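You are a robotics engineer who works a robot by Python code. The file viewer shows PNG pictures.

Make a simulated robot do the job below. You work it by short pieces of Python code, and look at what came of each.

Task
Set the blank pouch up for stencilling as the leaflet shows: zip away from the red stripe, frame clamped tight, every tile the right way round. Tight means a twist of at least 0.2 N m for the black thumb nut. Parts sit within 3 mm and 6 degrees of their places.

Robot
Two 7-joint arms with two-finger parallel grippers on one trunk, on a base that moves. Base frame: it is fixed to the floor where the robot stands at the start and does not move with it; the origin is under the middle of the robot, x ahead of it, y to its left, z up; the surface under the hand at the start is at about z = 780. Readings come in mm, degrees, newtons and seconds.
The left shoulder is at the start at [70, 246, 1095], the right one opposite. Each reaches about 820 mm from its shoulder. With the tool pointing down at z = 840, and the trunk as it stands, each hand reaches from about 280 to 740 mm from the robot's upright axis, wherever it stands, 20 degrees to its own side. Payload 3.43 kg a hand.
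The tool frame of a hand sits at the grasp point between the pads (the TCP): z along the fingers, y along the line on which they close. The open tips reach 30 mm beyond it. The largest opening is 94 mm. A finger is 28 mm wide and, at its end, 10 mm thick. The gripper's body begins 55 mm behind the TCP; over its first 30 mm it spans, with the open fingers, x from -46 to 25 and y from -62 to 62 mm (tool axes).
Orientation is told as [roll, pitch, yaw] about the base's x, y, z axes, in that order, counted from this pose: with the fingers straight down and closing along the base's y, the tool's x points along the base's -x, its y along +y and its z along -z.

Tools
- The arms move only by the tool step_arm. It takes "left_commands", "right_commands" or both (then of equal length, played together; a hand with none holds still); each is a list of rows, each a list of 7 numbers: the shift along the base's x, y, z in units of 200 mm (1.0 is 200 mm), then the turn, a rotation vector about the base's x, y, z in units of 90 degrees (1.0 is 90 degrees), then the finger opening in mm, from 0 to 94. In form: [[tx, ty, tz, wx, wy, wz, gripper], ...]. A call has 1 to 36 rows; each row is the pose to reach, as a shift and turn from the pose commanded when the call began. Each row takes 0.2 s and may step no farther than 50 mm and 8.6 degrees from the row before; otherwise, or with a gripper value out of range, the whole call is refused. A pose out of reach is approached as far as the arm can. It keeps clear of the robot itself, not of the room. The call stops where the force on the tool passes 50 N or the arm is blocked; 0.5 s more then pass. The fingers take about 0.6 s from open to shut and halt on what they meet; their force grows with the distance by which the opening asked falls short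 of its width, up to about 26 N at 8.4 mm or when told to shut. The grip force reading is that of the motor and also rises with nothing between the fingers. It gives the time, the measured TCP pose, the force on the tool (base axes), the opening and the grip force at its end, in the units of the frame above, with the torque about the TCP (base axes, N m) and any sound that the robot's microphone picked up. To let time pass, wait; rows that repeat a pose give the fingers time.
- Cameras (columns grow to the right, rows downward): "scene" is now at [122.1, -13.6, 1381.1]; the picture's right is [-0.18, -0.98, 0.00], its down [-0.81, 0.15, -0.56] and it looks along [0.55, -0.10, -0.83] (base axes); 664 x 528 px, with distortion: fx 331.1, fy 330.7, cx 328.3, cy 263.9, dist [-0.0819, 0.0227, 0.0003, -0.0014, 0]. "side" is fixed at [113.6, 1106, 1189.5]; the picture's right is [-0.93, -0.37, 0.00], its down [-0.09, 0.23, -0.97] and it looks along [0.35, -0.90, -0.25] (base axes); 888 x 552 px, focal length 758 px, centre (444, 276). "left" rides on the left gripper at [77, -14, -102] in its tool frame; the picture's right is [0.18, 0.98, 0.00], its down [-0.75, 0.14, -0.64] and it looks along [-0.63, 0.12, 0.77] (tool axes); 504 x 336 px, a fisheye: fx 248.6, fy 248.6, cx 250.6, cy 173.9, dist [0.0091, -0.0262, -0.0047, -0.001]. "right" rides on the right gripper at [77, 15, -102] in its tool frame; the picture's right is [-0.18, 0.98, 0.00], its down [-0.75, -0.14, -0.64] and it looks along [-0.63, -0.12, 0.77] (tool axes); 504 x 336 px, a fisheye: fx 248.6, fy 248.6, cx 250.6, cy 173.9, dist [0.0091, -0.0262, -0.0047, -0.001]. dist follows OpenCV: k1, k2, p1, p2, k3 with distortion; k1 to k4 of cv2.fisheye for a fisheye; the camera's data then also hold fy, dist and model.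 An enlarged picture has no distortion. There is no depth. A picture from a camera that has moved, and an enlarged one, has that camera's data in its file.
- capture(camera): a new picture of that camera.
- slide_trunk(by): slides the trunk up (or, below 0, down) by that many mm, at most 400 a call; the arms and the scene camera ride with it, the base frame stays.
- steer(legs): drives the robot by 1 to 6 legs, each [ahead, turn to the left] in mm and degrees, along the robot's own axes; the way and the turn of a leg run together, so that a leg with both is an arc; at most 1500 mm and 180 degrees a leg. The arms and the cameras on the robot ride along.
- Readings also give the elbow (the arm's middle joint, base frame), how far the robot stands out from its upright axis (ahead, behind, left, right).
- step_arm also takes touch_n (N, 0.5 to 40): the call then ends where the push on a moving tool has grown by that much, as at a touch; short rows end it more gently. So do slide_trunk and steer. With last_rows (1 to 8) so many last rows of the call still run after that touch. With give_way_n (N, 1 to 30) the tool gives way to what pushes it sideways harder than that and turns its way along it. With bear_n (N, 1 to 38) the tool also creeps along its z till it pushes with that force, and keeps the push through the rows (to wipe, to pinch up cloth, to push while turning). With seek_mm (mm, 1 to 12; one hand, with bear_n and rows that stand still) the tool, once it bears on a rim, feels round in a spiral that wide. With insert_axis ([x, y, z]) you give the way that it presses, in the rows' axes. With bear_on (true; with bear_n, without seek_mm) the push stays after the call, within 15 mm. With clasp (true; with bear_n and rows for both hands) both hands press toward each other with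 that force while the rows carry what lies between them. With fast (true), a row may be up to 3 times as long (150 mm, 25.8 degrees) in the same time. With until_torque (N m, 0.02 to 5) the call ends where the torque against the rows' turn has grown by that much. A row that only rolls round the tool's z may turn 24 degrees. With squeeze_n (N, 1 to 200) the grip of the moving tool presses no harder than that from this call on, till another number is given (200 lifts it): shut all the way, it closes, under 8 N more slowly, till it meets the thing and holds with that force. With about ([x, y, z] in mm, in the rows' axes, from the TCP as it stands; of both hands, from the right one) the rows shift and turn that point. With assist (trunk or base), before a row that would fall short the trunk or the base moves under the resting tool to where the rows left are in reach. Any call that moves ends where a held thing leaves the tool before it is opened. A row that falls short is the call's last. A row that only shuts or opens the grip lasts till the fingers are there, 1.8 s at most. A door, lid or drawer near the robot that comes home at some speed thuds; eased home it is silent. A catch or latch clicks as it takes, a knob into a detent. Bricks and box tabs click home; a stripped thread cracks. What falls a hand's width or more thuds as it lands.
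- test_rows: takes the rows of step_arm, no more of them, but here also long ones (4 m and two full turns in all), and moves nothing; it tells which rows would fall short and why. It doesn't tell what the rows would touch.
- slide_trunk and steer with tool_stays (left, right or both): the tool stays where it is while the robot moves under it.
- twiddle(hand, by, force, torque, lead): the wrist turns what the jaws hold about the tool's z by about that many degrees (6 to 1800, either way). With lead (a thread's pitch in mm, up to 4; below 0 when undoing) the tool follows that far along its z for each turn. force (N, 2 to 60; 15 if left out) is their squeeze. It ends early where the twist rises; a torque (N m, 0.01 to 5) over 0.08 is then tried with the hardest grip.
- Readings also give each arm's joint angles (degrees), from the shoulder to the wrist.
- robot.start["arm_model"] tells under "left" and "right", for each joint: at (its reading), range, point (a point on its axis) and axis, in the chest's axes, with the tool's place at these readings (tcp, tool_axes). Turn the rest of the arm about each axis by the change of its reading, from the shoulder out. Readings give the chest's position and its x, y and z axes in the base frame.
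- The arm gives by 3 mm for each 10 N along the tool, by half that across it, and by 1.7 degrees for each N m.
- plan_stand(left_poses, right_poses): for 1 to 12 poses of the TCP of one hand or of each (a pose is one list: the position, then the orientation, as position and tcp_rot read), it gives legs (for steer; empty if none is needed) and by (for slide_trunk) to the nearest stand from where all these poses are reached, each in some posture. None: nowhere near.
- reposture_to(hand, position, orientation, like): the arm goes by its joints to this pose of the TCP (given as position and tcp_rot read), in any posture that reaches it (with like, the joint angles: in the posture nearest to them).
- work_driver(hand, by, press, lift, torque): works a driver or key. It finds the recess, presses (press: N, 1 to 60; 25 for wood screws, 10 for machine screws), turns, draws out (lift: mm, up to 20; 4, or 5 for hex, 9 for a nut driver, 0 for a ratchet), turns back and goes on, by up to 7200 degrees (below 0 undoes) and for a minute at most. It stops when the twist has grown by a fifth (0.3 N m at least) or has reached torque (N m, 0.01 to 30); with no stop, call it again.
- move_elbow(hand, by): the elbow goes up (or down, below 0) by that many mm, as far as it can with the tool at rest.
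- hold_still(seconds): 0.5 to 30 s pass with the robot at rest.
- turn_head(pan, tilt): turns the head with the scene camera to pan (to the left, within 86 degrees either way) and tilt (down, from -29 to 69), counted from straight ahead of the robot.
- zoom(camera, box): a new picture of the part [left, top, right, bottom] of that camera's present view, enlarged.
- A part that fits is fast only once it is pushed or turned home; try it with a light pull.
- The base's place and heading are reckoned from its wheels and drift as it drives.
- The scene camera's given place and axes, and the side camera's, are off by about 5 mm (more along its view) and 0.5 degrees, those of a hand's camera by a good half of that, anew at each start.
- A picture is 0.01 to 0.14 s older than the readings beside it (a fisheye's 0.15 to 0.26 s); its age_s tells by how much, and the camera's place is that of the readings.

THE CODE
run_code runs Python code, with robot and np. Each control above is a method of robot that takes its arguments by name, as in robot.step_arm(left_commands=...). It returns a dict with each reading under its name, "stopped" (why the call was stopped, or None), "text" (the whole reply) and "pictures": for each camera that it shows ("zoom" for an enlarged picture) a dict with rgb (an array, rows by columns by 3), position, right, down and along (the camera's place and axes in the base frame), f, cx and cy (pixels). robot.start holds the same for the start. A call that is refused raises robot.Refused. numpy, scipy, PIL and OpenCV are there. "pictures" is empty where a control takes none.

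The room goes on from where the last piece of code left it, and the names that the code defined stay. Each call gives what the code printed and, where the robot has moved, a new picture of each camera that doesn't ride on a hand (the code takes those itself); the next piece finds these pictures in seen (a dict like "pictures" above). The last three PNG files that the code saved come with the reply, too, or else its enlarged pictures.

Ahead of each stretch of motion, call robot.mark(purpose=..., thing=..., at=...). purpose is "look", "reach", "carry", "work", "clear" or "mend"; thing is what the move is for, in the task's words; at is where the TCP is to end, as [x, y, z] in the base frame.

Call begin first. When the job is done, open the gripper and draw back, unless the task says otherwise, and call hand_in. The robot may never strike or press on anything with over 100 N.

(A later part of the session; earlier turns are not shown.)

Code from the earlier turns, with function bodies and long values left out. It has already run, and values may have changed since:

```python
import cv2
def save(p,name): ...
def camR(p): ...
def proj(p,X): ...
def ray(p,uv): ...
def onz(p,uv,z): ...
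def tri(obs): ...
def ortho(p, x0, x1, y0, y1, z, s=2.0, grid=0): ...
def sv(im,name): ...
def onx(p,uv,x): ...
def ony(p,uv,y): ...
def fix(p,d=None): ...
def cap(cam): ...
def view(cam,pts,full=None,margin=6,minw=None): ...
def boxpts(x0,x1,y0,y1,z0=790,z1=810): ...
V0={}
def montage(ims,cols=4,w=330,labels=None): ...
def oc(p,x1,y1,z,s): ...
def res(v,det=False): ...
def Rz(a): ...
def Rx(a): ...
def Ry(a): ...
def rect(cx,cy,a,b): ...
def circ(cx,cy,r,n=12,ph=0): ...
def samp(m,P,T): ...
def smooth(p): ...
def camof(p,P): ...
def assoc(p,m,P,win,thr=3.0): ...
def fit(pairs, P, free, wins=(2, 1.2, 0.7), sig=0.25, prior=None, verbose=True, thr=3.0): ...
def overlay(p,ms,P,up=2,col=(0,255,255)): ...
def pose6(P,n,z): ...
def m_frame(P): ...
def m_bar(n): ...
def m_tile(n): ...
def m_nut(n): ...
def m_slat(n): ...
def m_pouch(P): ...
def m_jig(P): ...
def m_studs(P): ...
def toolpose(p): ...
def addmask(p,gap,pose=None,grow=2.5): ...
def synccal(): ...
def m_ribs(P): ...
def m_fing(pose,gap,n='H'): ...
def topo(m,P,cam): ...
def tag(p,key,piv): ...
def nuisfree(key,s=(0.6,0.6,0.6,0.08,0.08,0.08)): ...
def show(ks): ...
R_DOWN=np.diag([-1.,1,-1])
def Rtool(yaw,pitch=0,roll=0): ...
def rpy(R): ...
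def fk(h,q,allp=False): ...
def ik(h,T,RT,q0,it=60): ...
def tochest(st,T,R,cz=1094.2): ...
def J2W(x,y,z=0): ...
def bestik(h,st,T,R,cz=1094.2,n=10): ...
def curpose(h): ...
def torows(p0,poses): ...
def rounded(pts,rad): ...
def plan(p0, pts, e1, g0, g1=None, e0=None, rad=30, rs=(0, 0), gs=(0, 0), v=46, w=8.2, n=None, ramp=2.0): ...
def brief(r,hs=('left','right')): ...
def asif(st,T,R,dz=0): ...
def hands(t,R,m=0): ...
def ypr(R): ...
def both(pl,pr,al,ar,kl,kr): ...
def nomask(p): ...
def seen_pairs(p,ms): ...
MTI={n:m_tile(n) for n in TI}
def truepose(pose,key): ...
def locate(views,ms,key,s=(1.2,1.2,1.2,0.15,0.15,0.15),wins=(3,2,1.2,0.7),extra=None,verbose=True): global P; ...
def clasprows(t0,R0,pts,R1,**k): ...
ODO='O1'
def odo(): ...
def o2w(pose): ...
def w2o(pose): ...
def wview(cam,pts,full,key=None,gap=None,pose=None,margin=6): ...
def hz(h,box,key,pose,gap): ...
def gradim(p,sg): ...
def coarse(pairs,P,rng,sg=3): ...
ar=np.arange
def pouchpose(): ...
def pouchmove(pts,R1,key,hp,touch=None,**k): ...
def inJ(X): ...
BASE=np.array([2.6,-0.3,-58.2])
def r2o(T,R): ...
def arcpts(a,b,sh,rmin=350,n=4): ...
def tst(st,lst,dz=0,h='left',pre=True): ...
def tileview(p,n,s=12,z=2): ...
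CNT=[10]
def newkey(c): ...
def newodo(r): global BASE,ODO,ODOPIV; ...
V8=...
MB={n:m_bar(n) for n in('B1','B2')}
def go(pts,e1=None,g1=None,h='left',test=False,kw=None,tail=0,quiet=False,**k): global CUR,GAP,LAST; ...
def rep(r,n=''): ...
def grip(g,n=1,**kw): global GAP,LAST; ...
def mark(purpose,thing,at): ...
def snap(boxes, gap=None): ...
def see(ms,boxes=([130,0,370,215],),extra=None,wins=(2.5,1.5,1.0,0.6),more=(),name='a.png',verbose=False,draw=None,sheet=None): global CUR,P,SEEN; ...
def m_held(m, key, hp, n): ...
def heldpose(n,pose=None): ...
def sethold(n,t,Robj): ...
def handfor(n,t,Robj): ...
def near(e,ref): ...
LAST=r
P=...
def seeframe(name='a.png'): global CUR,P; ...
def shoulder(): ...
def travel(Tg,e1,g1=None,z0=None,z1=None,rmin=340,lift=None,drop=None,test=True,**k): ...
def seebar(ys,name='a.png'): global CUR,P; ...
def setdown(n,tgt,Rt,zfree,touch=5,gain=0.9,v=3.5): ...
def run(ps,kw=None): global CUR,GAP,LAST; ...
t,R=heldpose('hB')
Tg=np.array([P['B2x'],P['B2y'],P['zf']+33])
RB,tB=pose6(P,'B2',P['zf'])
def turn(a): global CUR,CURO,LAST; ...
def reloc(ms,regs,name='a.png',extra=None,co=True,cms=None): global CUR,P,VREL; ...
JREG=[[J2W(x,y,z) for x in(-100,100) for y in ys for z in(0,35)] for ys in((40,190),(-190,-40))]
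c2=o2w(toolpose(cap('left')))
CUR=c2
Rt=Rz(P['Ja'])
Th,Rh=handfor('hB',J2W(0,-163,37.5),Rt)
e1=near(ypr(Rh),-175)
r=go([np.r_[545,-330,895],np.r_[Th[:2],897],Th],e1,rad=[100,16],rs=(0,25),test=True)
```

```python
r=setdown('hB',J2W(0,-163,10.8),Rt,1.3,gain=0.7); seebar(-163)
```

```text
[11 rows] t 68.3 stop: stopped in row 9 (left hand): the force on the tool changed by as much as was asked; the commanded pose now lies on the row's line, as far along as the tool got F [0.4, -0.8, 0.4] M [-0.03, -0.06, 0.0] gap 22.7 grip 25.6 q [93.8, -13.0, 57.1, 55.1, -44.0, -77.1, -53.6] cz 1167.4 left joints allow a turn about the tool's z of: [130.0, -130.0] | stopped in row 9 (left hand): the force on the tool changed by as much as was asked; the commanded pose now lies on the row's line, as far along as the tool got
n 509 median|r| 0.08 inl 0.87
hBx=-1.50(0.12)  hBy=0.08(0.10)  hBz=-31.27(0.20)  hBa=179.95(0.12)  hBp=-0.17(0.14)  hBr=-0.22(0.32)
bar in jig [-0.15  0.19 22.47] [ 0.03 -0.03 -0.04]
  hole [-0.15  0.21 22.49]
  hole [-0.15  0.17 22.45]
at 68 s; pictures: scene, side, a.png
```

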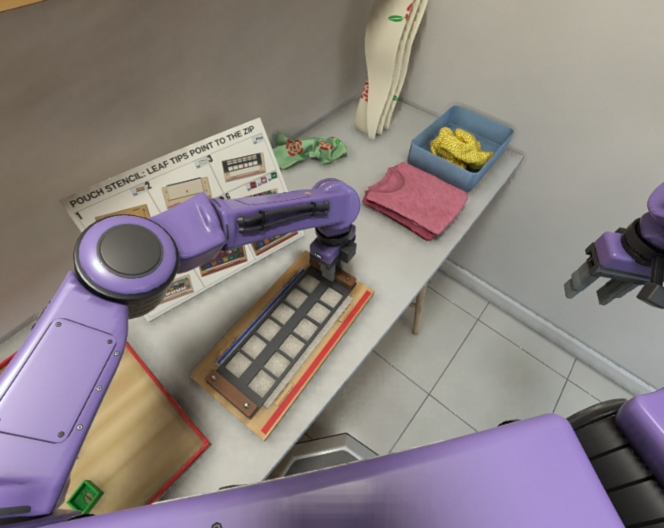

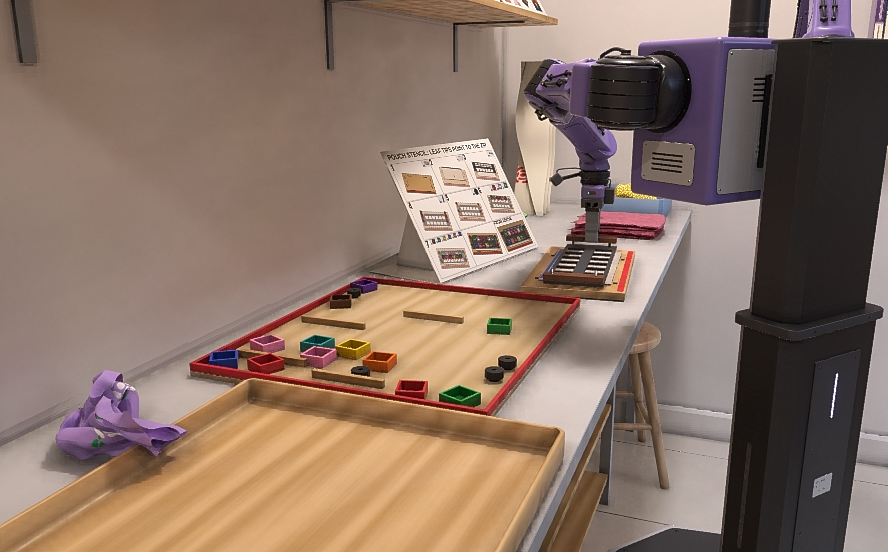

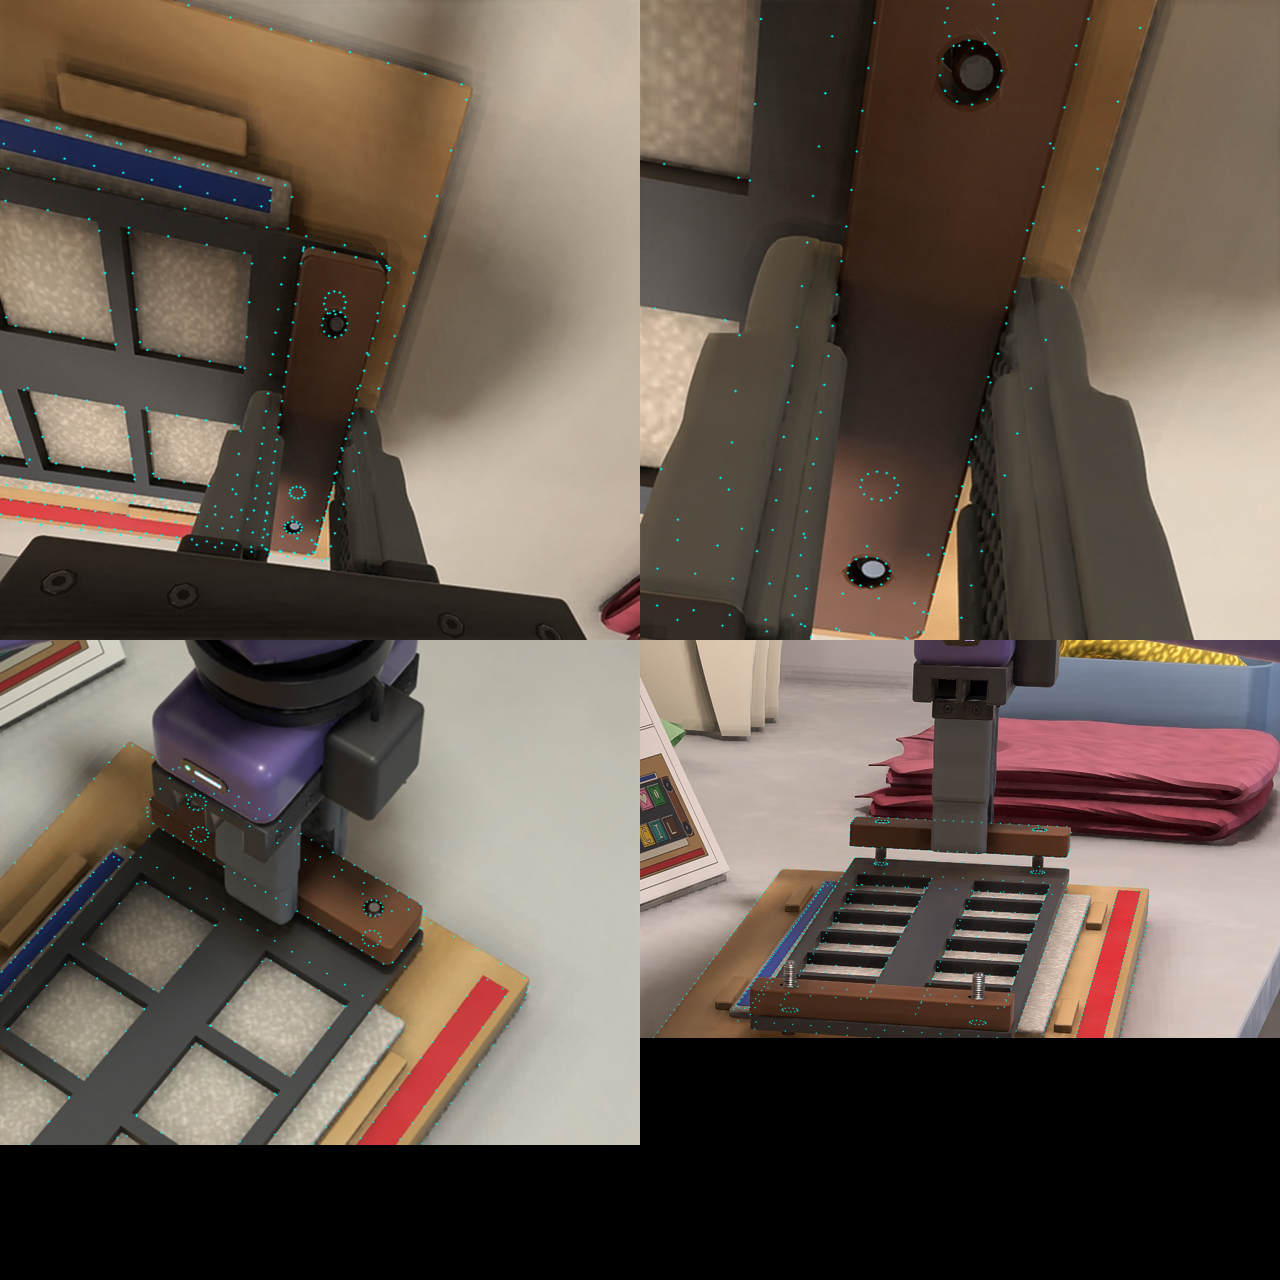

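```python
d=Rz(P['Ja'])@np.array([0.1,-0.75,0]); T0,R0=CUR
ps=[(T0+d+[0,0,0.2],R0,0)]+[(T0+d+[0,0,-z],R0,0) for z in (0.8,2.2,4.5,7,9.5,11.7)]
r=run(ps,dict(touch_n=5)); seebar(-163)
```

```text
[7 rows] t 70.3 stop: None F [0.2, -0.1, -0.7] M [-0.02, 0.0, 0.01] gap 22.7 grip 25.5 q [92.5, -13.5, 56.4, 53.9, -44.5, -76.1, -54.3] cz 1167.5 left joints allow a turn about the tool's z of: [120.0, -130.0]
n 475 median|r| 0.09 inl 0.86
hBx=-1.52(0.13)  hBy=0.05(0.11)  hBz=-31.37(0.21)  hBa=179.97(0.13)  hBp=-0.15(0.15)  hBr=-0.28(0.32)
bar in jig [-0.79 -0.01 11.32] [-0.06  0.03 -0.08]
  hole [-0.79 -0.05 11.3 ]
  hole [-0.79  0.03 11.34]
at 70 s; pictures: scene, side, a.png
```

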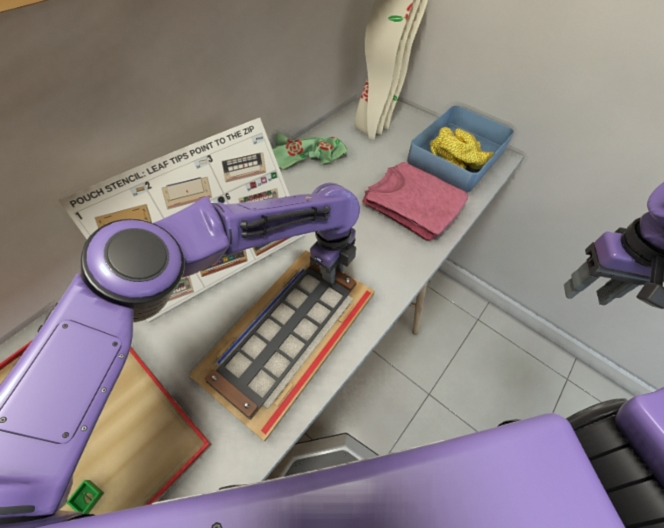

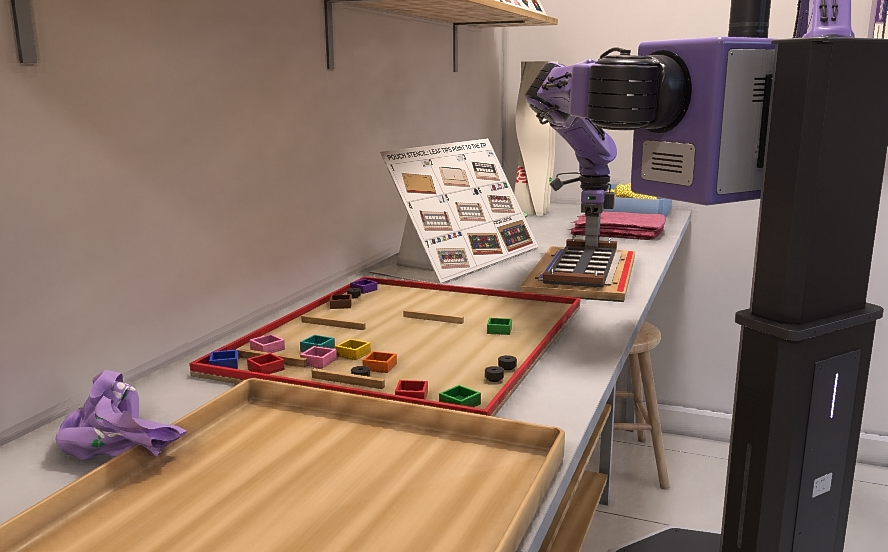

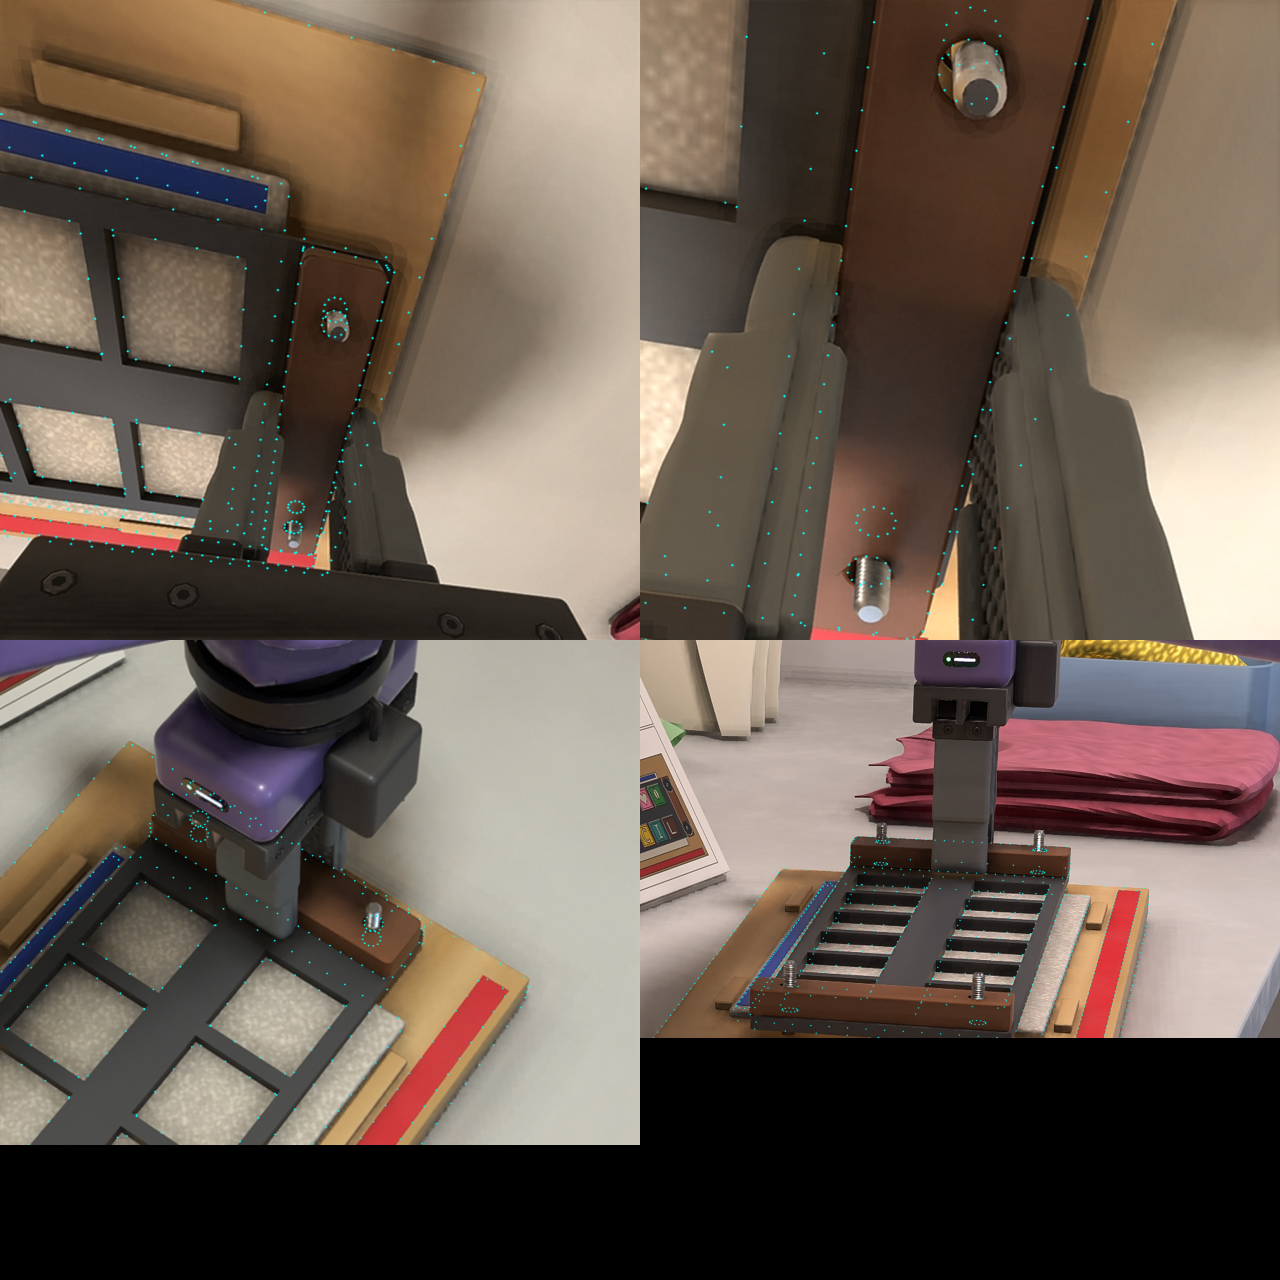

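```python
t,R=heldpose('hB'); P.update(B2x=t[0],B2y=t[1],B2z=P['Jz']+11,B2a=ypr(R@R_DOWN)[0])
STUD={'FL':(42,163),'NL':(-42,163),'FR':(42,-163),'NR':(-42,-163)}
for s,v in STUD.items(): P['D'+s+'x'],P['D'+s+'y']=v
P.update(Dh=33.8,Dtr=1.9)
def m_tip(s):
    def m(P):
        R,t=pose6(P,'J',0); return R,t,[(circ(P['D'+s+'x'],P['D'+s+'y'],P['Dtr']/np.cos(np.pi/12)),0,P['Dh'],'top',1)]
    return m
def m_shank(s):
    def m(P):
        R,t=pose6(P,'J',0); return R,t,[(circ(P['D'+s+'x'],P['D'+s+'y'],2.85,24),23.5,32,'stud',1)]
    return m
MTIP={s:m_tip(s) for s in STUD}; MSH={s:m_shank(s) for s in STUD}
V,key,hp,full=snap([[110,0,390,200],[230,50,314,134],[205,140,289,224]])
fs=cap('scene'); kS=newkey('S')
for k in nuisfree(kS): P[k]=0.
VS=[wview('scene',[J2W(x,ys+y,z) for x in(-60,60) for y in(-45,45) for z in(0,35)],fs,kS) for ys in(150,-150)]
VD=[view('side',[J2W(x,ys,z) for x in(-60,60) for z in(0,35)]) for ys in(163,-163)]
pp=[(p,m) for p in V[:1]+VS for m in(m_frame,m_jig,m_pouch)]+[(nomask(V[1]),MTIP['FR']),(nomask(V[2]),MTIP['NR']),(nomask(V[1]),MSH['FR']),(nomask(V[2]),MSH['NR'])]+[(VS[0],m[s]) for s in('FL','NL') for m in(MTIP,MSH)]+[(VS[1],MSH['NR'])]+[(VD[0],MSH[s]) for s in('FL','NL')]+[(VD[1],MSH[s]) for s in('FR','NR')]+[(p,m) for p in VD for m in(m_frame,m_jig)]
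P=fit(pp,P,{**nuisfree(key,(1.2,1.2,1.2,.12,.12,.12)),**nuisfree(kS,(1,1,1,.1,.1,.1)),'Fx':.3,'Fy':.3,'Fa':.05,'Dtr':.2,**{'D'+s+a:1 for s in STUD for a in 'xy'}},wins=(1.5,1,0.7,0.5),verbose=1)
CUR=o2w(truepose(hp,key)); print('frame in jig',inJ([P['Fx'],P['Fy'],P['Fz']]),P['Fa']-P['Ja'])
def crop(p,X,ms,r=9,up=1):
    q=camof(p,P); c=proj(q,X); ppm=q['f']/((X-q['position'])@q['along']); u=max(1,int(round(20/ppm))); im=overlay(p,ms,P,u); a=int(r*ppm*u); c=((c+.5)*u).astype(int)
    return np.pad(im,((a,a),(a,a),(0,0)))[c[1]:c[1]+2*a,c[0]:c[0]+2*a]
ms=list(MTIP.values())+list(MSH.values())
sv(montage([crop(p,J2W(*STUD[s],29),ms) for p,s in[(V[1],'FR'),(V[2],'NR'),(VS[0],'FL'),(VS[0],'NL'),(VD[0],'FL'),(VD[0],'NL'),(VD[1],'FR'),(VD[1],'NR')]],4,340),'a.png')
# nuts
P.update(Nr=13.6,Nc=3,Nh=15,Nhr=3.3,n1y=176.6,n2y=129.4,n3y=241.6,n4x=786.3)
MN={n:m_nut(n) for n in('n1','n2','n3','n4')}
NV={'n1':[V0['bar1','scene'],V0['bar2','right'],V0['bar2','side'],V8['b']],'n2':[V0['bar2','scene'],V0['bar2','right'],V0['bar2','side'],V8['b']],'n3':[V0['tiles','left'],V0['tiles','scene'],V8['t']],'n4':[V0['farR','scene'],V0['frameF','scene'],V0['farR','side']]}
for n,vs in NV.items():
    pp=[(p,MN[n]) for p in vs]; best=None
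    for a in range(0,36,6):
        Q=dict(P); Q[n+'a']=a; Q=fit(pp,Q,{n+'x':2,n+'y':2,n+'a':10},wins=(2,1,0.6),verbose=False)
        A=[assoc(p,m,Q,0.6) for p,m in pp]; sc=sum(np.exp(-((((proj(camof(a_['p'],Q),samp(a_['m'],Q,a_['T'])[0])-a_['uv'])*a_['n']).sum(1)/a_['ppm'])/0.15)**2).sum() for a_ in A if a_)
        if best is None or sc>best[0]: best=(sc,Q)
    P=best[1]; show([n+a for a in 'xya'])
P=fit([(p,MN[n]) for n,vs in NV.items() for p in vs],P,{**{n+a:1 for n in NV for a in 'xya'},'Nr':1,'Nc':1,'Nh':1,'Nhr':1},wins=(0.8,0.6))
sv(montage([crop(vs[0],np.array([P[n+'x'],P[n+'y'],P['zf']+10]),[MN[n]],22) for n,vs in NV.items()],4,340),'b.png')
```

```text
n 1440 median|r| 0.08 inl 0.92
Fx=421.82(0.04)  Fy=-472.15(0.12)  Fa=95.22(0.02)  Dtr=1.97(0.08)  DFLx=42.07(0.14)  DFLy=162.76(0.20)  DNLx=-42.03(0.14)  DNLy=162.92(0.19)  DFRx=42.18(0.17)  DFRy=-163.43(0.22)  DNRx=-41.76(0.16)  DNRy=-163.24(0.24)
frame in jig [-0.39  0.23  5.  ] 90.04858518105267
n1x=410.21  n1y=177.05  n1a=27.08
n2x=406.05  n2y=129.67  n2a=18.48
n3x=582.97  n3y=241.47  n3a=16.56
n4x=786.80  n4y=-117.85  n4a=-9.94
n 481 median|r| 0.11 inl 0.91
n1x=410.23(0.09)  n1y=177.03(0.11)  n1a=26.78(0.92)  n2x=406.08(0.08)  n2y=129.65(0.10)  n2a=18.26(0.95)  n3x=582.98(0.12)  n3y=241.52(0.11)  n3a=16.63(0.94)  n4x=786.86(0.16)  n4y=-117.87(0.12)  n4a=-9.78(0.94)  Nr=13.46(0.05)  Nc=3.64(0.16)  Nh=15.04(0.07)  Nhr=3.24(0.06)
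at 70 s; pictures: a.png, b.png
```

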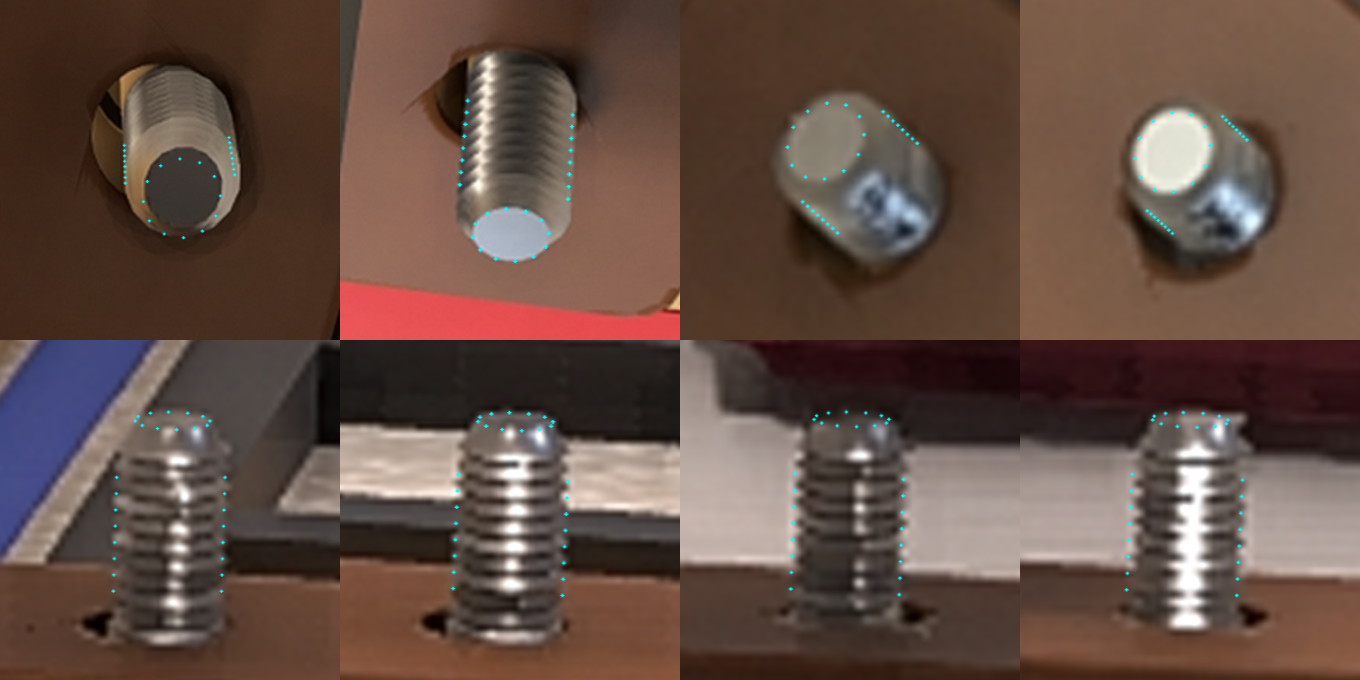

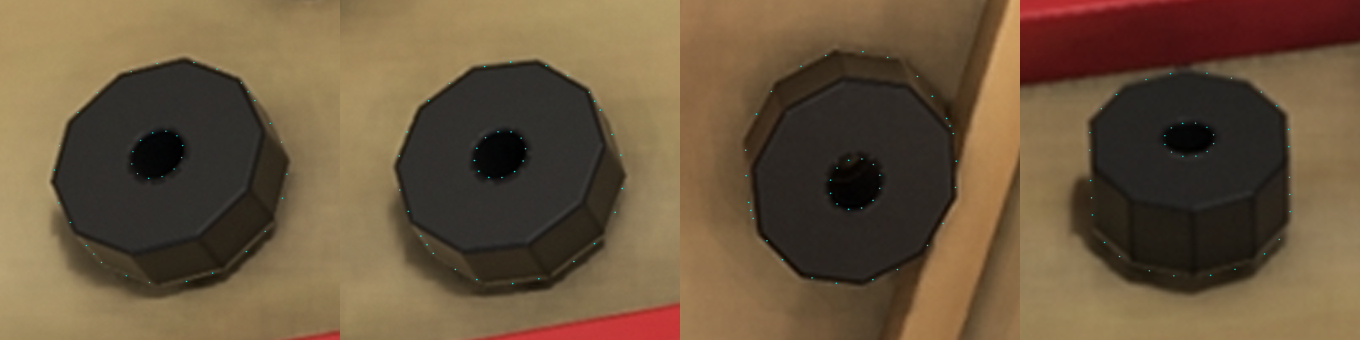

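```python
mark('clear','clamp bar',CUR[0]+[0,0,45]); r=grip(33)
n='n4'; Tg=np.array([P[n+'x'],P[n+'y'],P['zf']+34.5]); mark('reach','black thumb nut',Tg); yaw=P[n+'a']-72
Th=Tg+[0,0,15]
r=go([np.r_[CUR[0][:2],885],[560,-310,885],np.r_[Tg[:2],870],Th],[yaw,0,0],33,rad=[22,120,16],rs=(25,25),test=True)
if r:
    V=see([MN['n4'],MTI['brown'],MTI['purple']],boxes=([130,10,370,220],))
    print(CUR[0]-Tg)
```

```text
[1 rows] t 70.8 stop: None F [-0.7, -0.8, 0.4] M [-0.01, 0.02, 0.0] gap 33.0 grip 0.0 q [92.4, -13.6, 56.3, 53.8, -44.5, -76.2, -54.3] cz 1167.5 left joints allow a turn about the tool's z of: [120.0, -130.0]
[18 rows] t 74.8 stop: None F [0.0, -0.1, 0.3] M [-0.02, 0.0, -0.01] gap 33.0 grip 0.0 q [124.8, 60.4, 13.7, 82.6, -46.1, -59.0, -27.6] cz 1166.1 left joints allow a turn about the tool's z of: [150.0, -260.0]
n 111 median|r| 0.11 inl 0.86

hand [ 785.77 -117.    836.62] [-81.81   0.28   0.03] off plan [-1.09  0.87  0.72] [ 0.28  0.01 -0.03]
[-1.09  0.87 15.72]
at 75 s; pictures: scene, side, a.png
```

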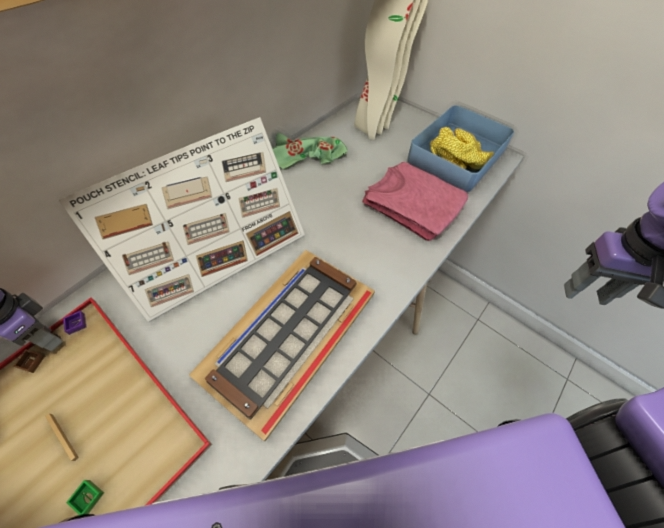

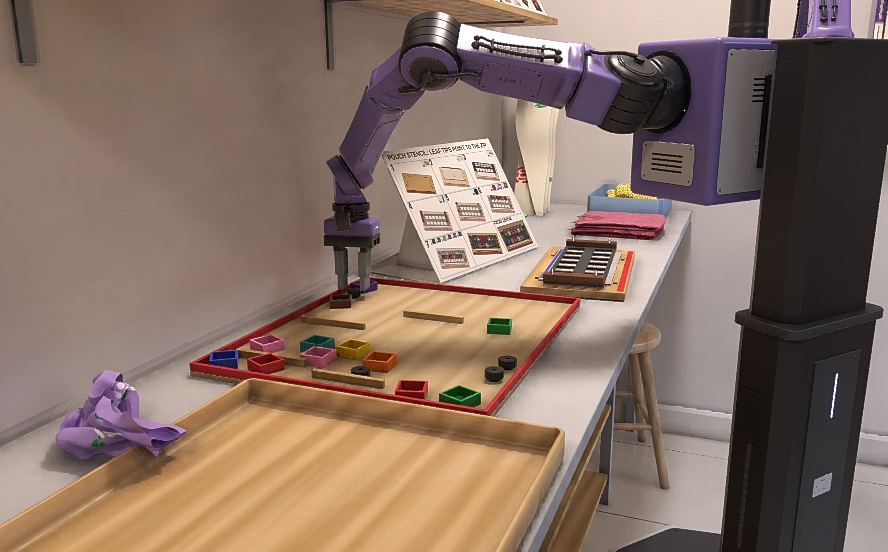

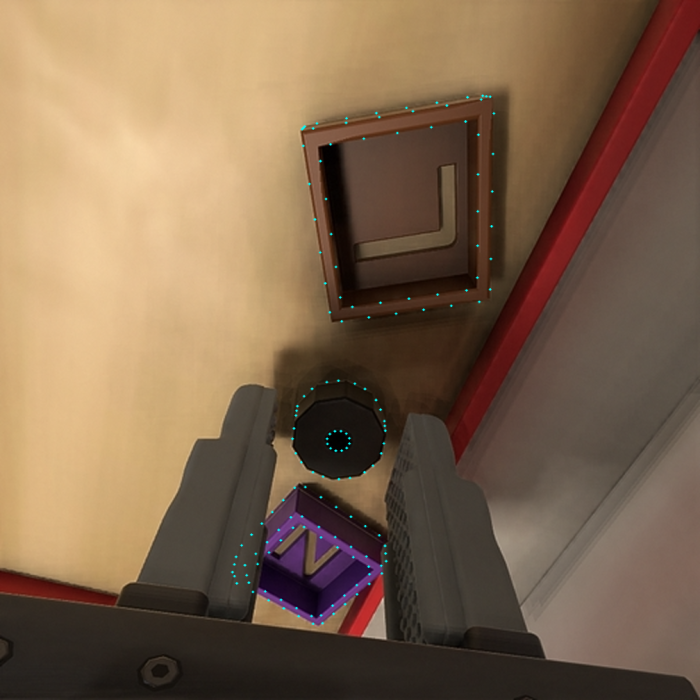

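```python
q=camof(V[0],P); im=ortho(q,790,840,-110,-50,797.5,8,5); sv(im,'b.png')
prof=im[:,100:300].astype(float).mean(1); red=(prof[:,0]-prof[:,1])/(prof[:,0]+1); i=np.where(red>0.55)[0]; print('rim from',840-i.max()/8,'to',840-i.min()/8)
r=go([Tg+[0,0,9],Tg],[yaw,0,0],v=7,rad=3,rs=(0,8),ramp=1)
V=see([MN['n4'],MTI['brown'],MTI['purple']],boxes=([130,10,370,220],),name=None); print(CUR[0]-Tg)
if abs(LAST['left_force'][2])<2.5:
    r=grip(0)
    V=see([MN['n4'],MTI['brown'],MTI['purple']],boxes=([130,10,370,220],[205,85,305,185]),extra={'n4x':1.5,'n4y':1.5,'n4a':3})
    Rn_,tn=pose6(P,n,P['zf']); sethold('hN',tn,Rn_); show('hNx hNy hNz hNa hNp hNr')
```

```text
rim from 814.5 to 823.875
[4 rows] t 76.1 stop: None F [-0.6, -0.7, -0.6] M [-0.02, -0.04, -0.01] gap 33.0 grip 0.1 q [120.4, 59.6, 15.5, 80.4, -44.8, -56.9, -29.2] cz 1166.1 left joints allow a turn about the tool's z of: [150.0, -260.0]
n 108 median|r| 0.12 inl 0.86

hand [ 787.27 -117.79  819.4 ] [-81.44  -0.04  -0.27] off plan [ 0.41  0.08 -1.5 ] [-0.08  0.27  0.34]
[ 0.41  0.08 -1.5 ]
[1 rows] t 76.6 stop: None F [0.2, 1.2, -0.2] M [0.01, -0.01, 0.0] gap 24.3 grip 25.7 q [121.0, 60.0, 15.2, 80.8, -45.3, -56.4, -29.3] cz 1166.1 left joints allow a turn about the tool's z of: [150.0, -260.0]
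n 113 median|r| 0.10 inl 0.86
n4x=787.43(0.25)  n4y=-118.26(0.20)  n4a=-9.98(2.75)
hand [ 787.33 -117.72  819.39] [-81.39  -0.43  -0.01] off plan [ 0.06  0.07 -0.  ] [-0.34 -0.32  0.06]
hNx=0.30  hNy=0.03  hNz=-33.00  hNa=71.41  hNp=0.12  hNr=0.41
at 77 s; pictures: scene, side, b.png, a.png
```

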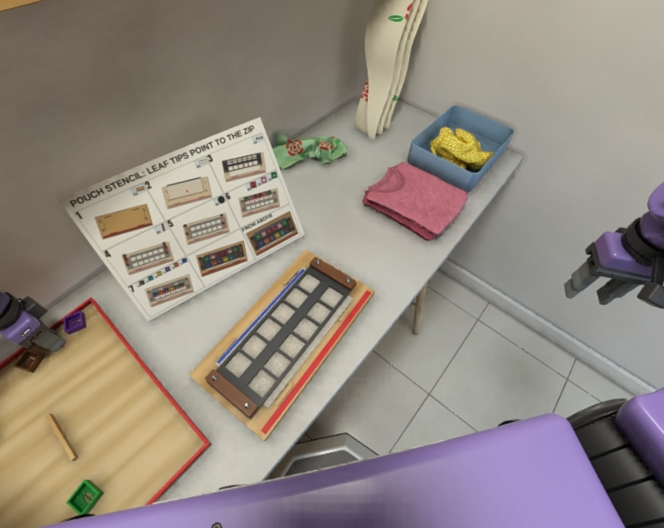

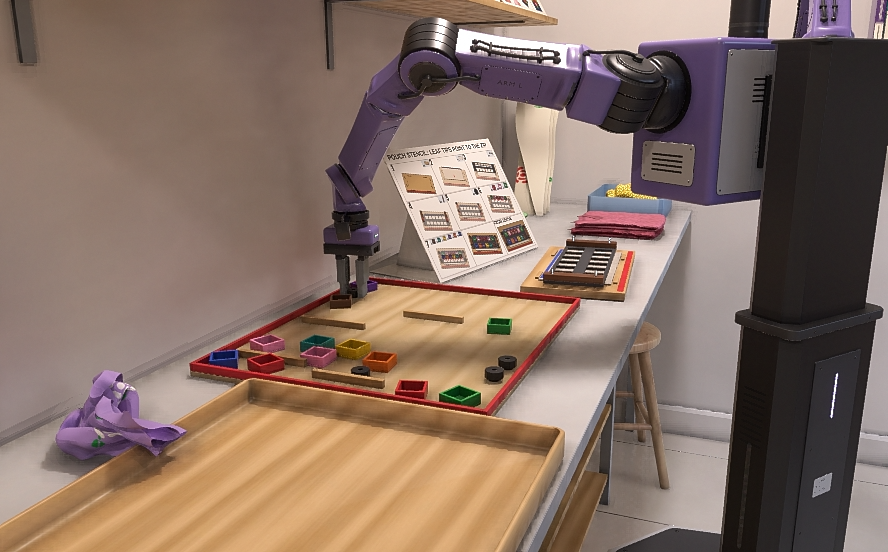

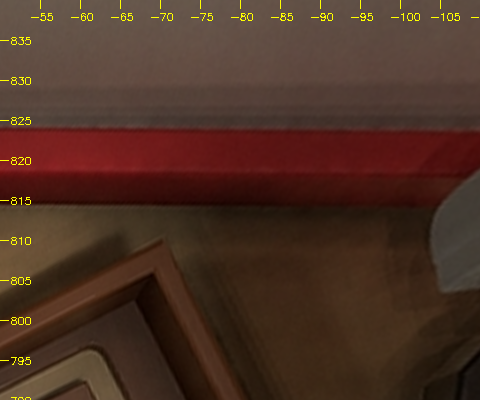

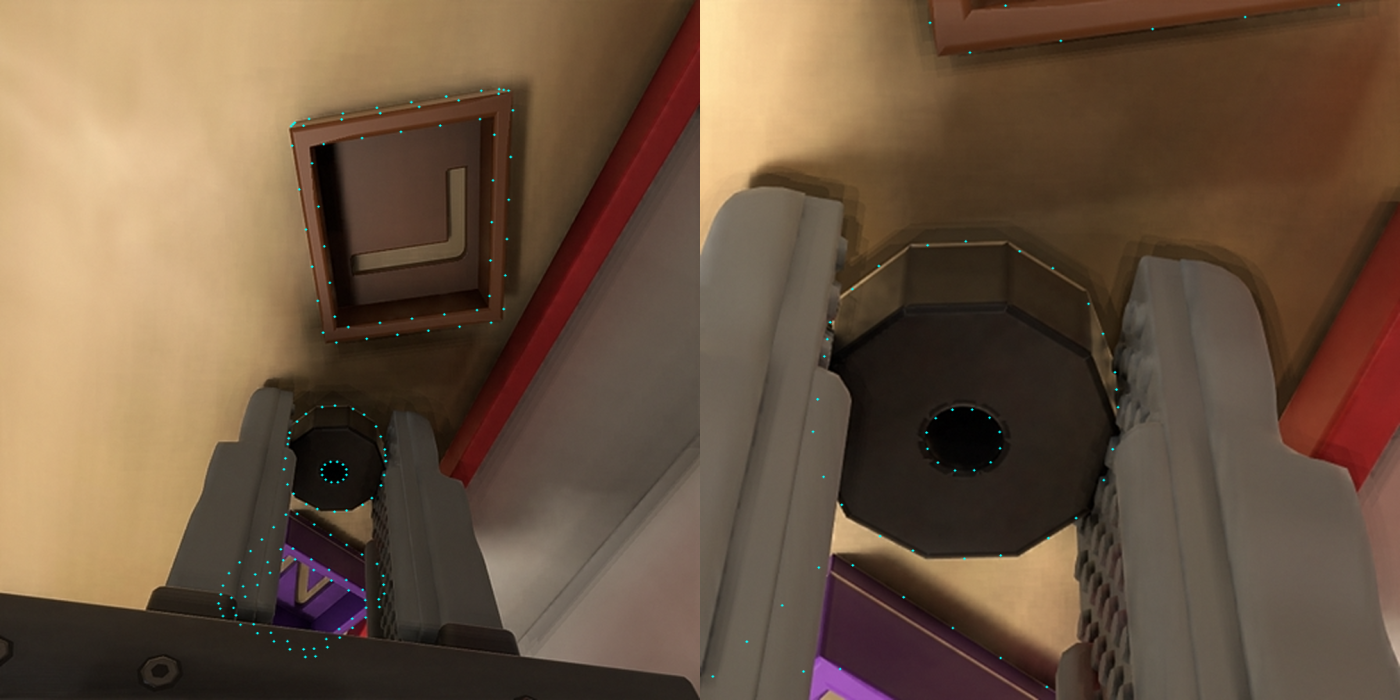

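```python
P.update(DFRx=42.3)
def studpos(s,z): return J2W(P['D'+s+'x'],P['D'+s+'y'],z)
def nuthand(s,z,yaw):
    R=Rz(yaw); return studpos(s,z)-R@[P['hNx'],P['hNy'],P['hNz']]
def seenut(s,name='a.png',hold=0.3,others=()):
    global P,CUR
    x,y=STUD[s]; zs=view('side',[J2W(x+a,y+b,z) for a in(-35,35) for b in(-15,15) for z in(15,62)])
    fs=cap('scene'); kS=newkey('S')
    for k in nuisfree(kS): P[k]=0.
    sc=wview('scene',[J2W(x+a,y+b,z) for a in(-50,50) for b in(-50,50) for z in(0,50)],fs,kS)
    V,key,hp,full=snap([[90,0,410,215],[205,85,305,185]]); mh=m_held(MN['n4'],key,hp,'hN'); bar=MB['B1' if y>0 else 'B2']
    pp=[(V[0],m) for m in(mh,m_jig,m_frame,m_pouch,bar)]+[(V[1],mh),(zs,mh)]+[(sc,m) for m in(m_jig,m_frame,bar,mh)]
    P=fit(pp,P,{**nuisfree(key,(1.2,1.2,1.2,.12,.12,.12)),**nuisfree(kS,(1,1,1,.1,.1,.1)),**{k:hold for k in 'hNx hNy hNz'.split()},'hNa':8},wins=(2.5,1.5,1,0.6),verbose=1)
    CUR=o2w(truepose(hp,key)); t,R=heldpose('hN'); print('nut - stud',inJ(t)-[P['D'+s+'x'],P['D'+s+'y'],0],'hand',ypr(CUR[1]),'tcp-stud',inJ(CUR[0])-[P['D'+s+'x'],P['D'+s+'y'],0])
    sv(montage([overlay(p,[mh,m_jig,m_frame,bar,MSH[s]],P) for p in V+[sc,zs]],2,640),name)
s='FR'; yaw=-81.5; Th=nuthand(s,36.8,yaw); mark('carry','black thumb nut',nuthand(s,33,yaw))
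r=go([np.r_[CUR[0][:2],872],[570,-310,893],np.r_[Th[:2],897],Th],[yaw,0,0],rad=[20,120,15],rs=(25,25),test=True)
if r: seenut(s)
```

```text
[17 rows] t 80.5 stop: None F [0.1, 0.4, -0.4] M [-0.02, -0.01, 0.04] gap 24.3 grip 25.4 q [101.0, -15.4, 44.0, 51.9, -26.9, -73.3, 28.2] cz 1165.7 left joints allow a turn about the tool's z of: [210.0, -90.0]
n 470 median|r| 0.15 inl 0.71
hNx=0.22(0.17)  hNy=-0.09(0.15)  hNz=-33.08(0.21)  hNa=71.44(3.56)
nut - stud [-0.86 -0.06 40.6 ] hand [-81.83   0.36   0.1 ] tcp-stud [-0.83 -0.05 73.68]
at 80 s; pictures: scene, side, a.png
```

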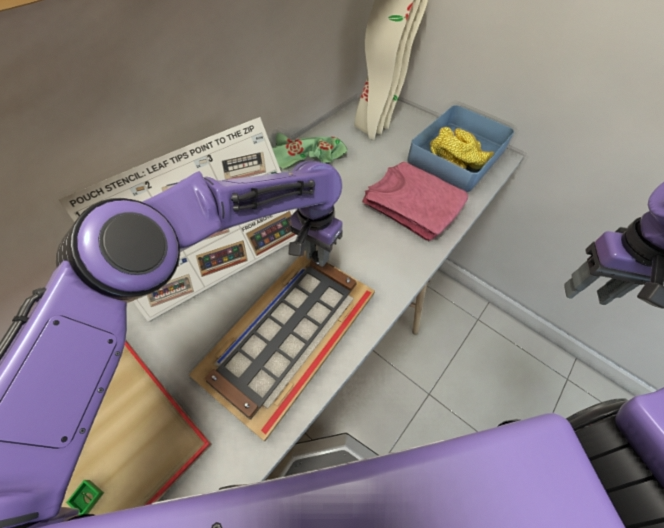

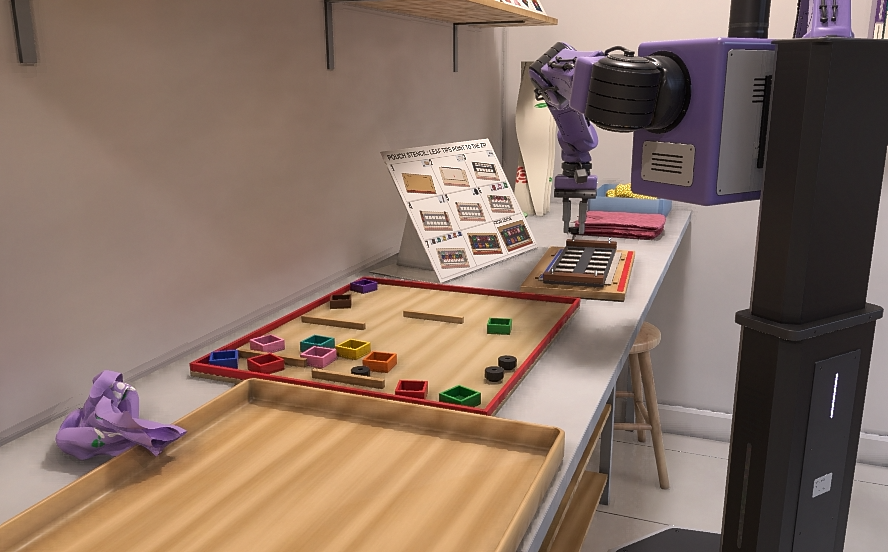

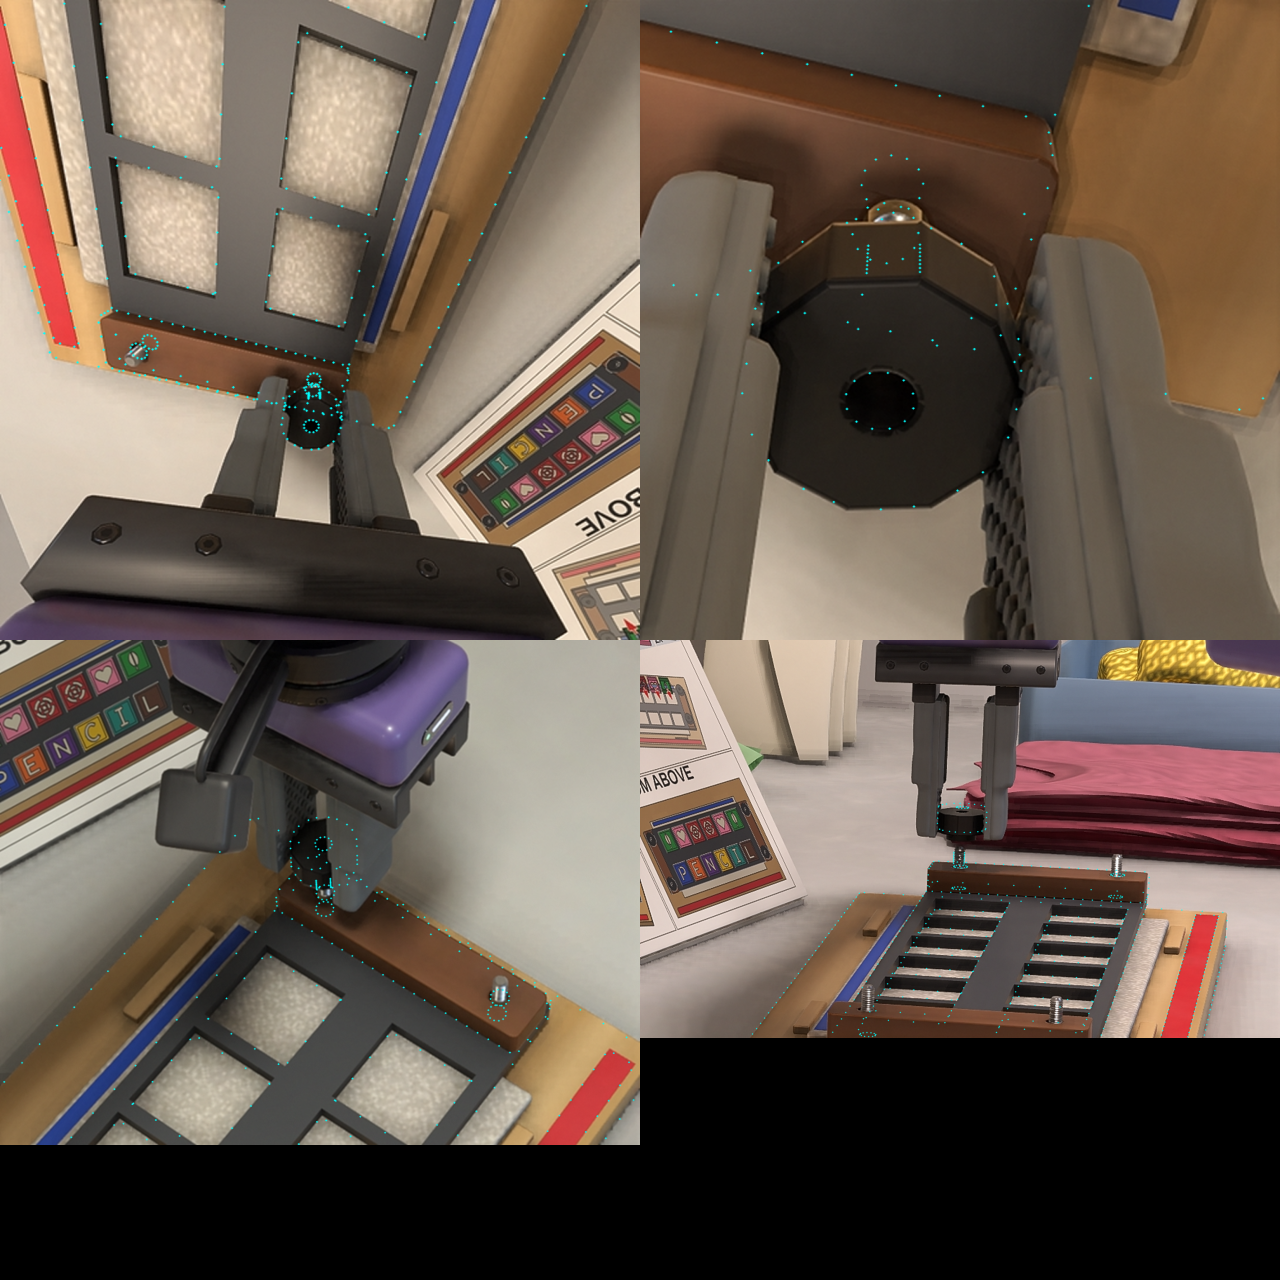

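```python
print(LAST['left_position'],LAST['left_tcp_rot'],o2w((np.array(LAST['left_position']),R_DOWN))[0],o2w(toolpose(cap('left')))[0],CUR[0],Th)
seenut(s)
print([ (k,round(P[k],2)) for k in P if k.startswith(('L%d_'%CNT[0],'S%d_'%(CNT[0]-1)))])
zs=view('side',[studpos(s,z) for z in(20,60)]); q=fix(zs); c=studpos(s,0); g=np.arange(-30,30,1/12); z=np.arange(70,10,-1/12)
X=c+g[None,:,None]*q['right'][None,None]+z[:,None,None]*np.array([0,0,1.]); uv=proj(q,X).astype(np.float32); im=cv2.remap(zs['rgb'],uv[...,0],uv[...,1],cv2.INTER_CUBIC); im=(255*(im/255.)**0.55).astype(np.uint8)
for k in range(12,70,2): cv2.line(im,(0,(70-k)*12),(14,(70-k)*12),(0,255,255),1); cv2.putText(im,str(k),(16,(70-k)*12+4),0,0.4,(0,255,255),1)
sv(im,'b.png')
```

```text
[491.9, -623.7, 868.1] [0.2, 0.3, -80.7] [ 477.28 -632.03  868.1 ] [ 477.68 -632.41  867.99] [ 478.28 -631.42  870.3 ] [ 479.02 -631.01  866.41]
n 467 median|r| 0.15 inl 0.73
hNx=0.20(0.17)  hNy=-0.12(0.15)  hNz=-33.13(0.21)  hNa=73.20(3.59)
nut - stud [-0.89 -0.02 40.68] hand [-81.84   0.35   0.11] tcp-stud [-0.83 -0.02 73.82]
[('S48_0', np.float64(0.09)), ('S48_1', np.float64(-0.04)), ('S48_2', np.float64(-0.01)), ('S48_3', np.float64(0.0)), ('S48_4', np.float64(0.01)), ('S48_5', np.float64(-0.0)), ('L49_0', np.float64(0.57)), ('L49_1', np.float64(1.03)), ('L49_2', np.float64(2.44)), ('L49_3', np.float64(0.03)), ('L49_4', np.float64(-0.02)), ('L49_5', np.float64(-0.02))]
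at 80 s; pictures: a.png, b.png
```

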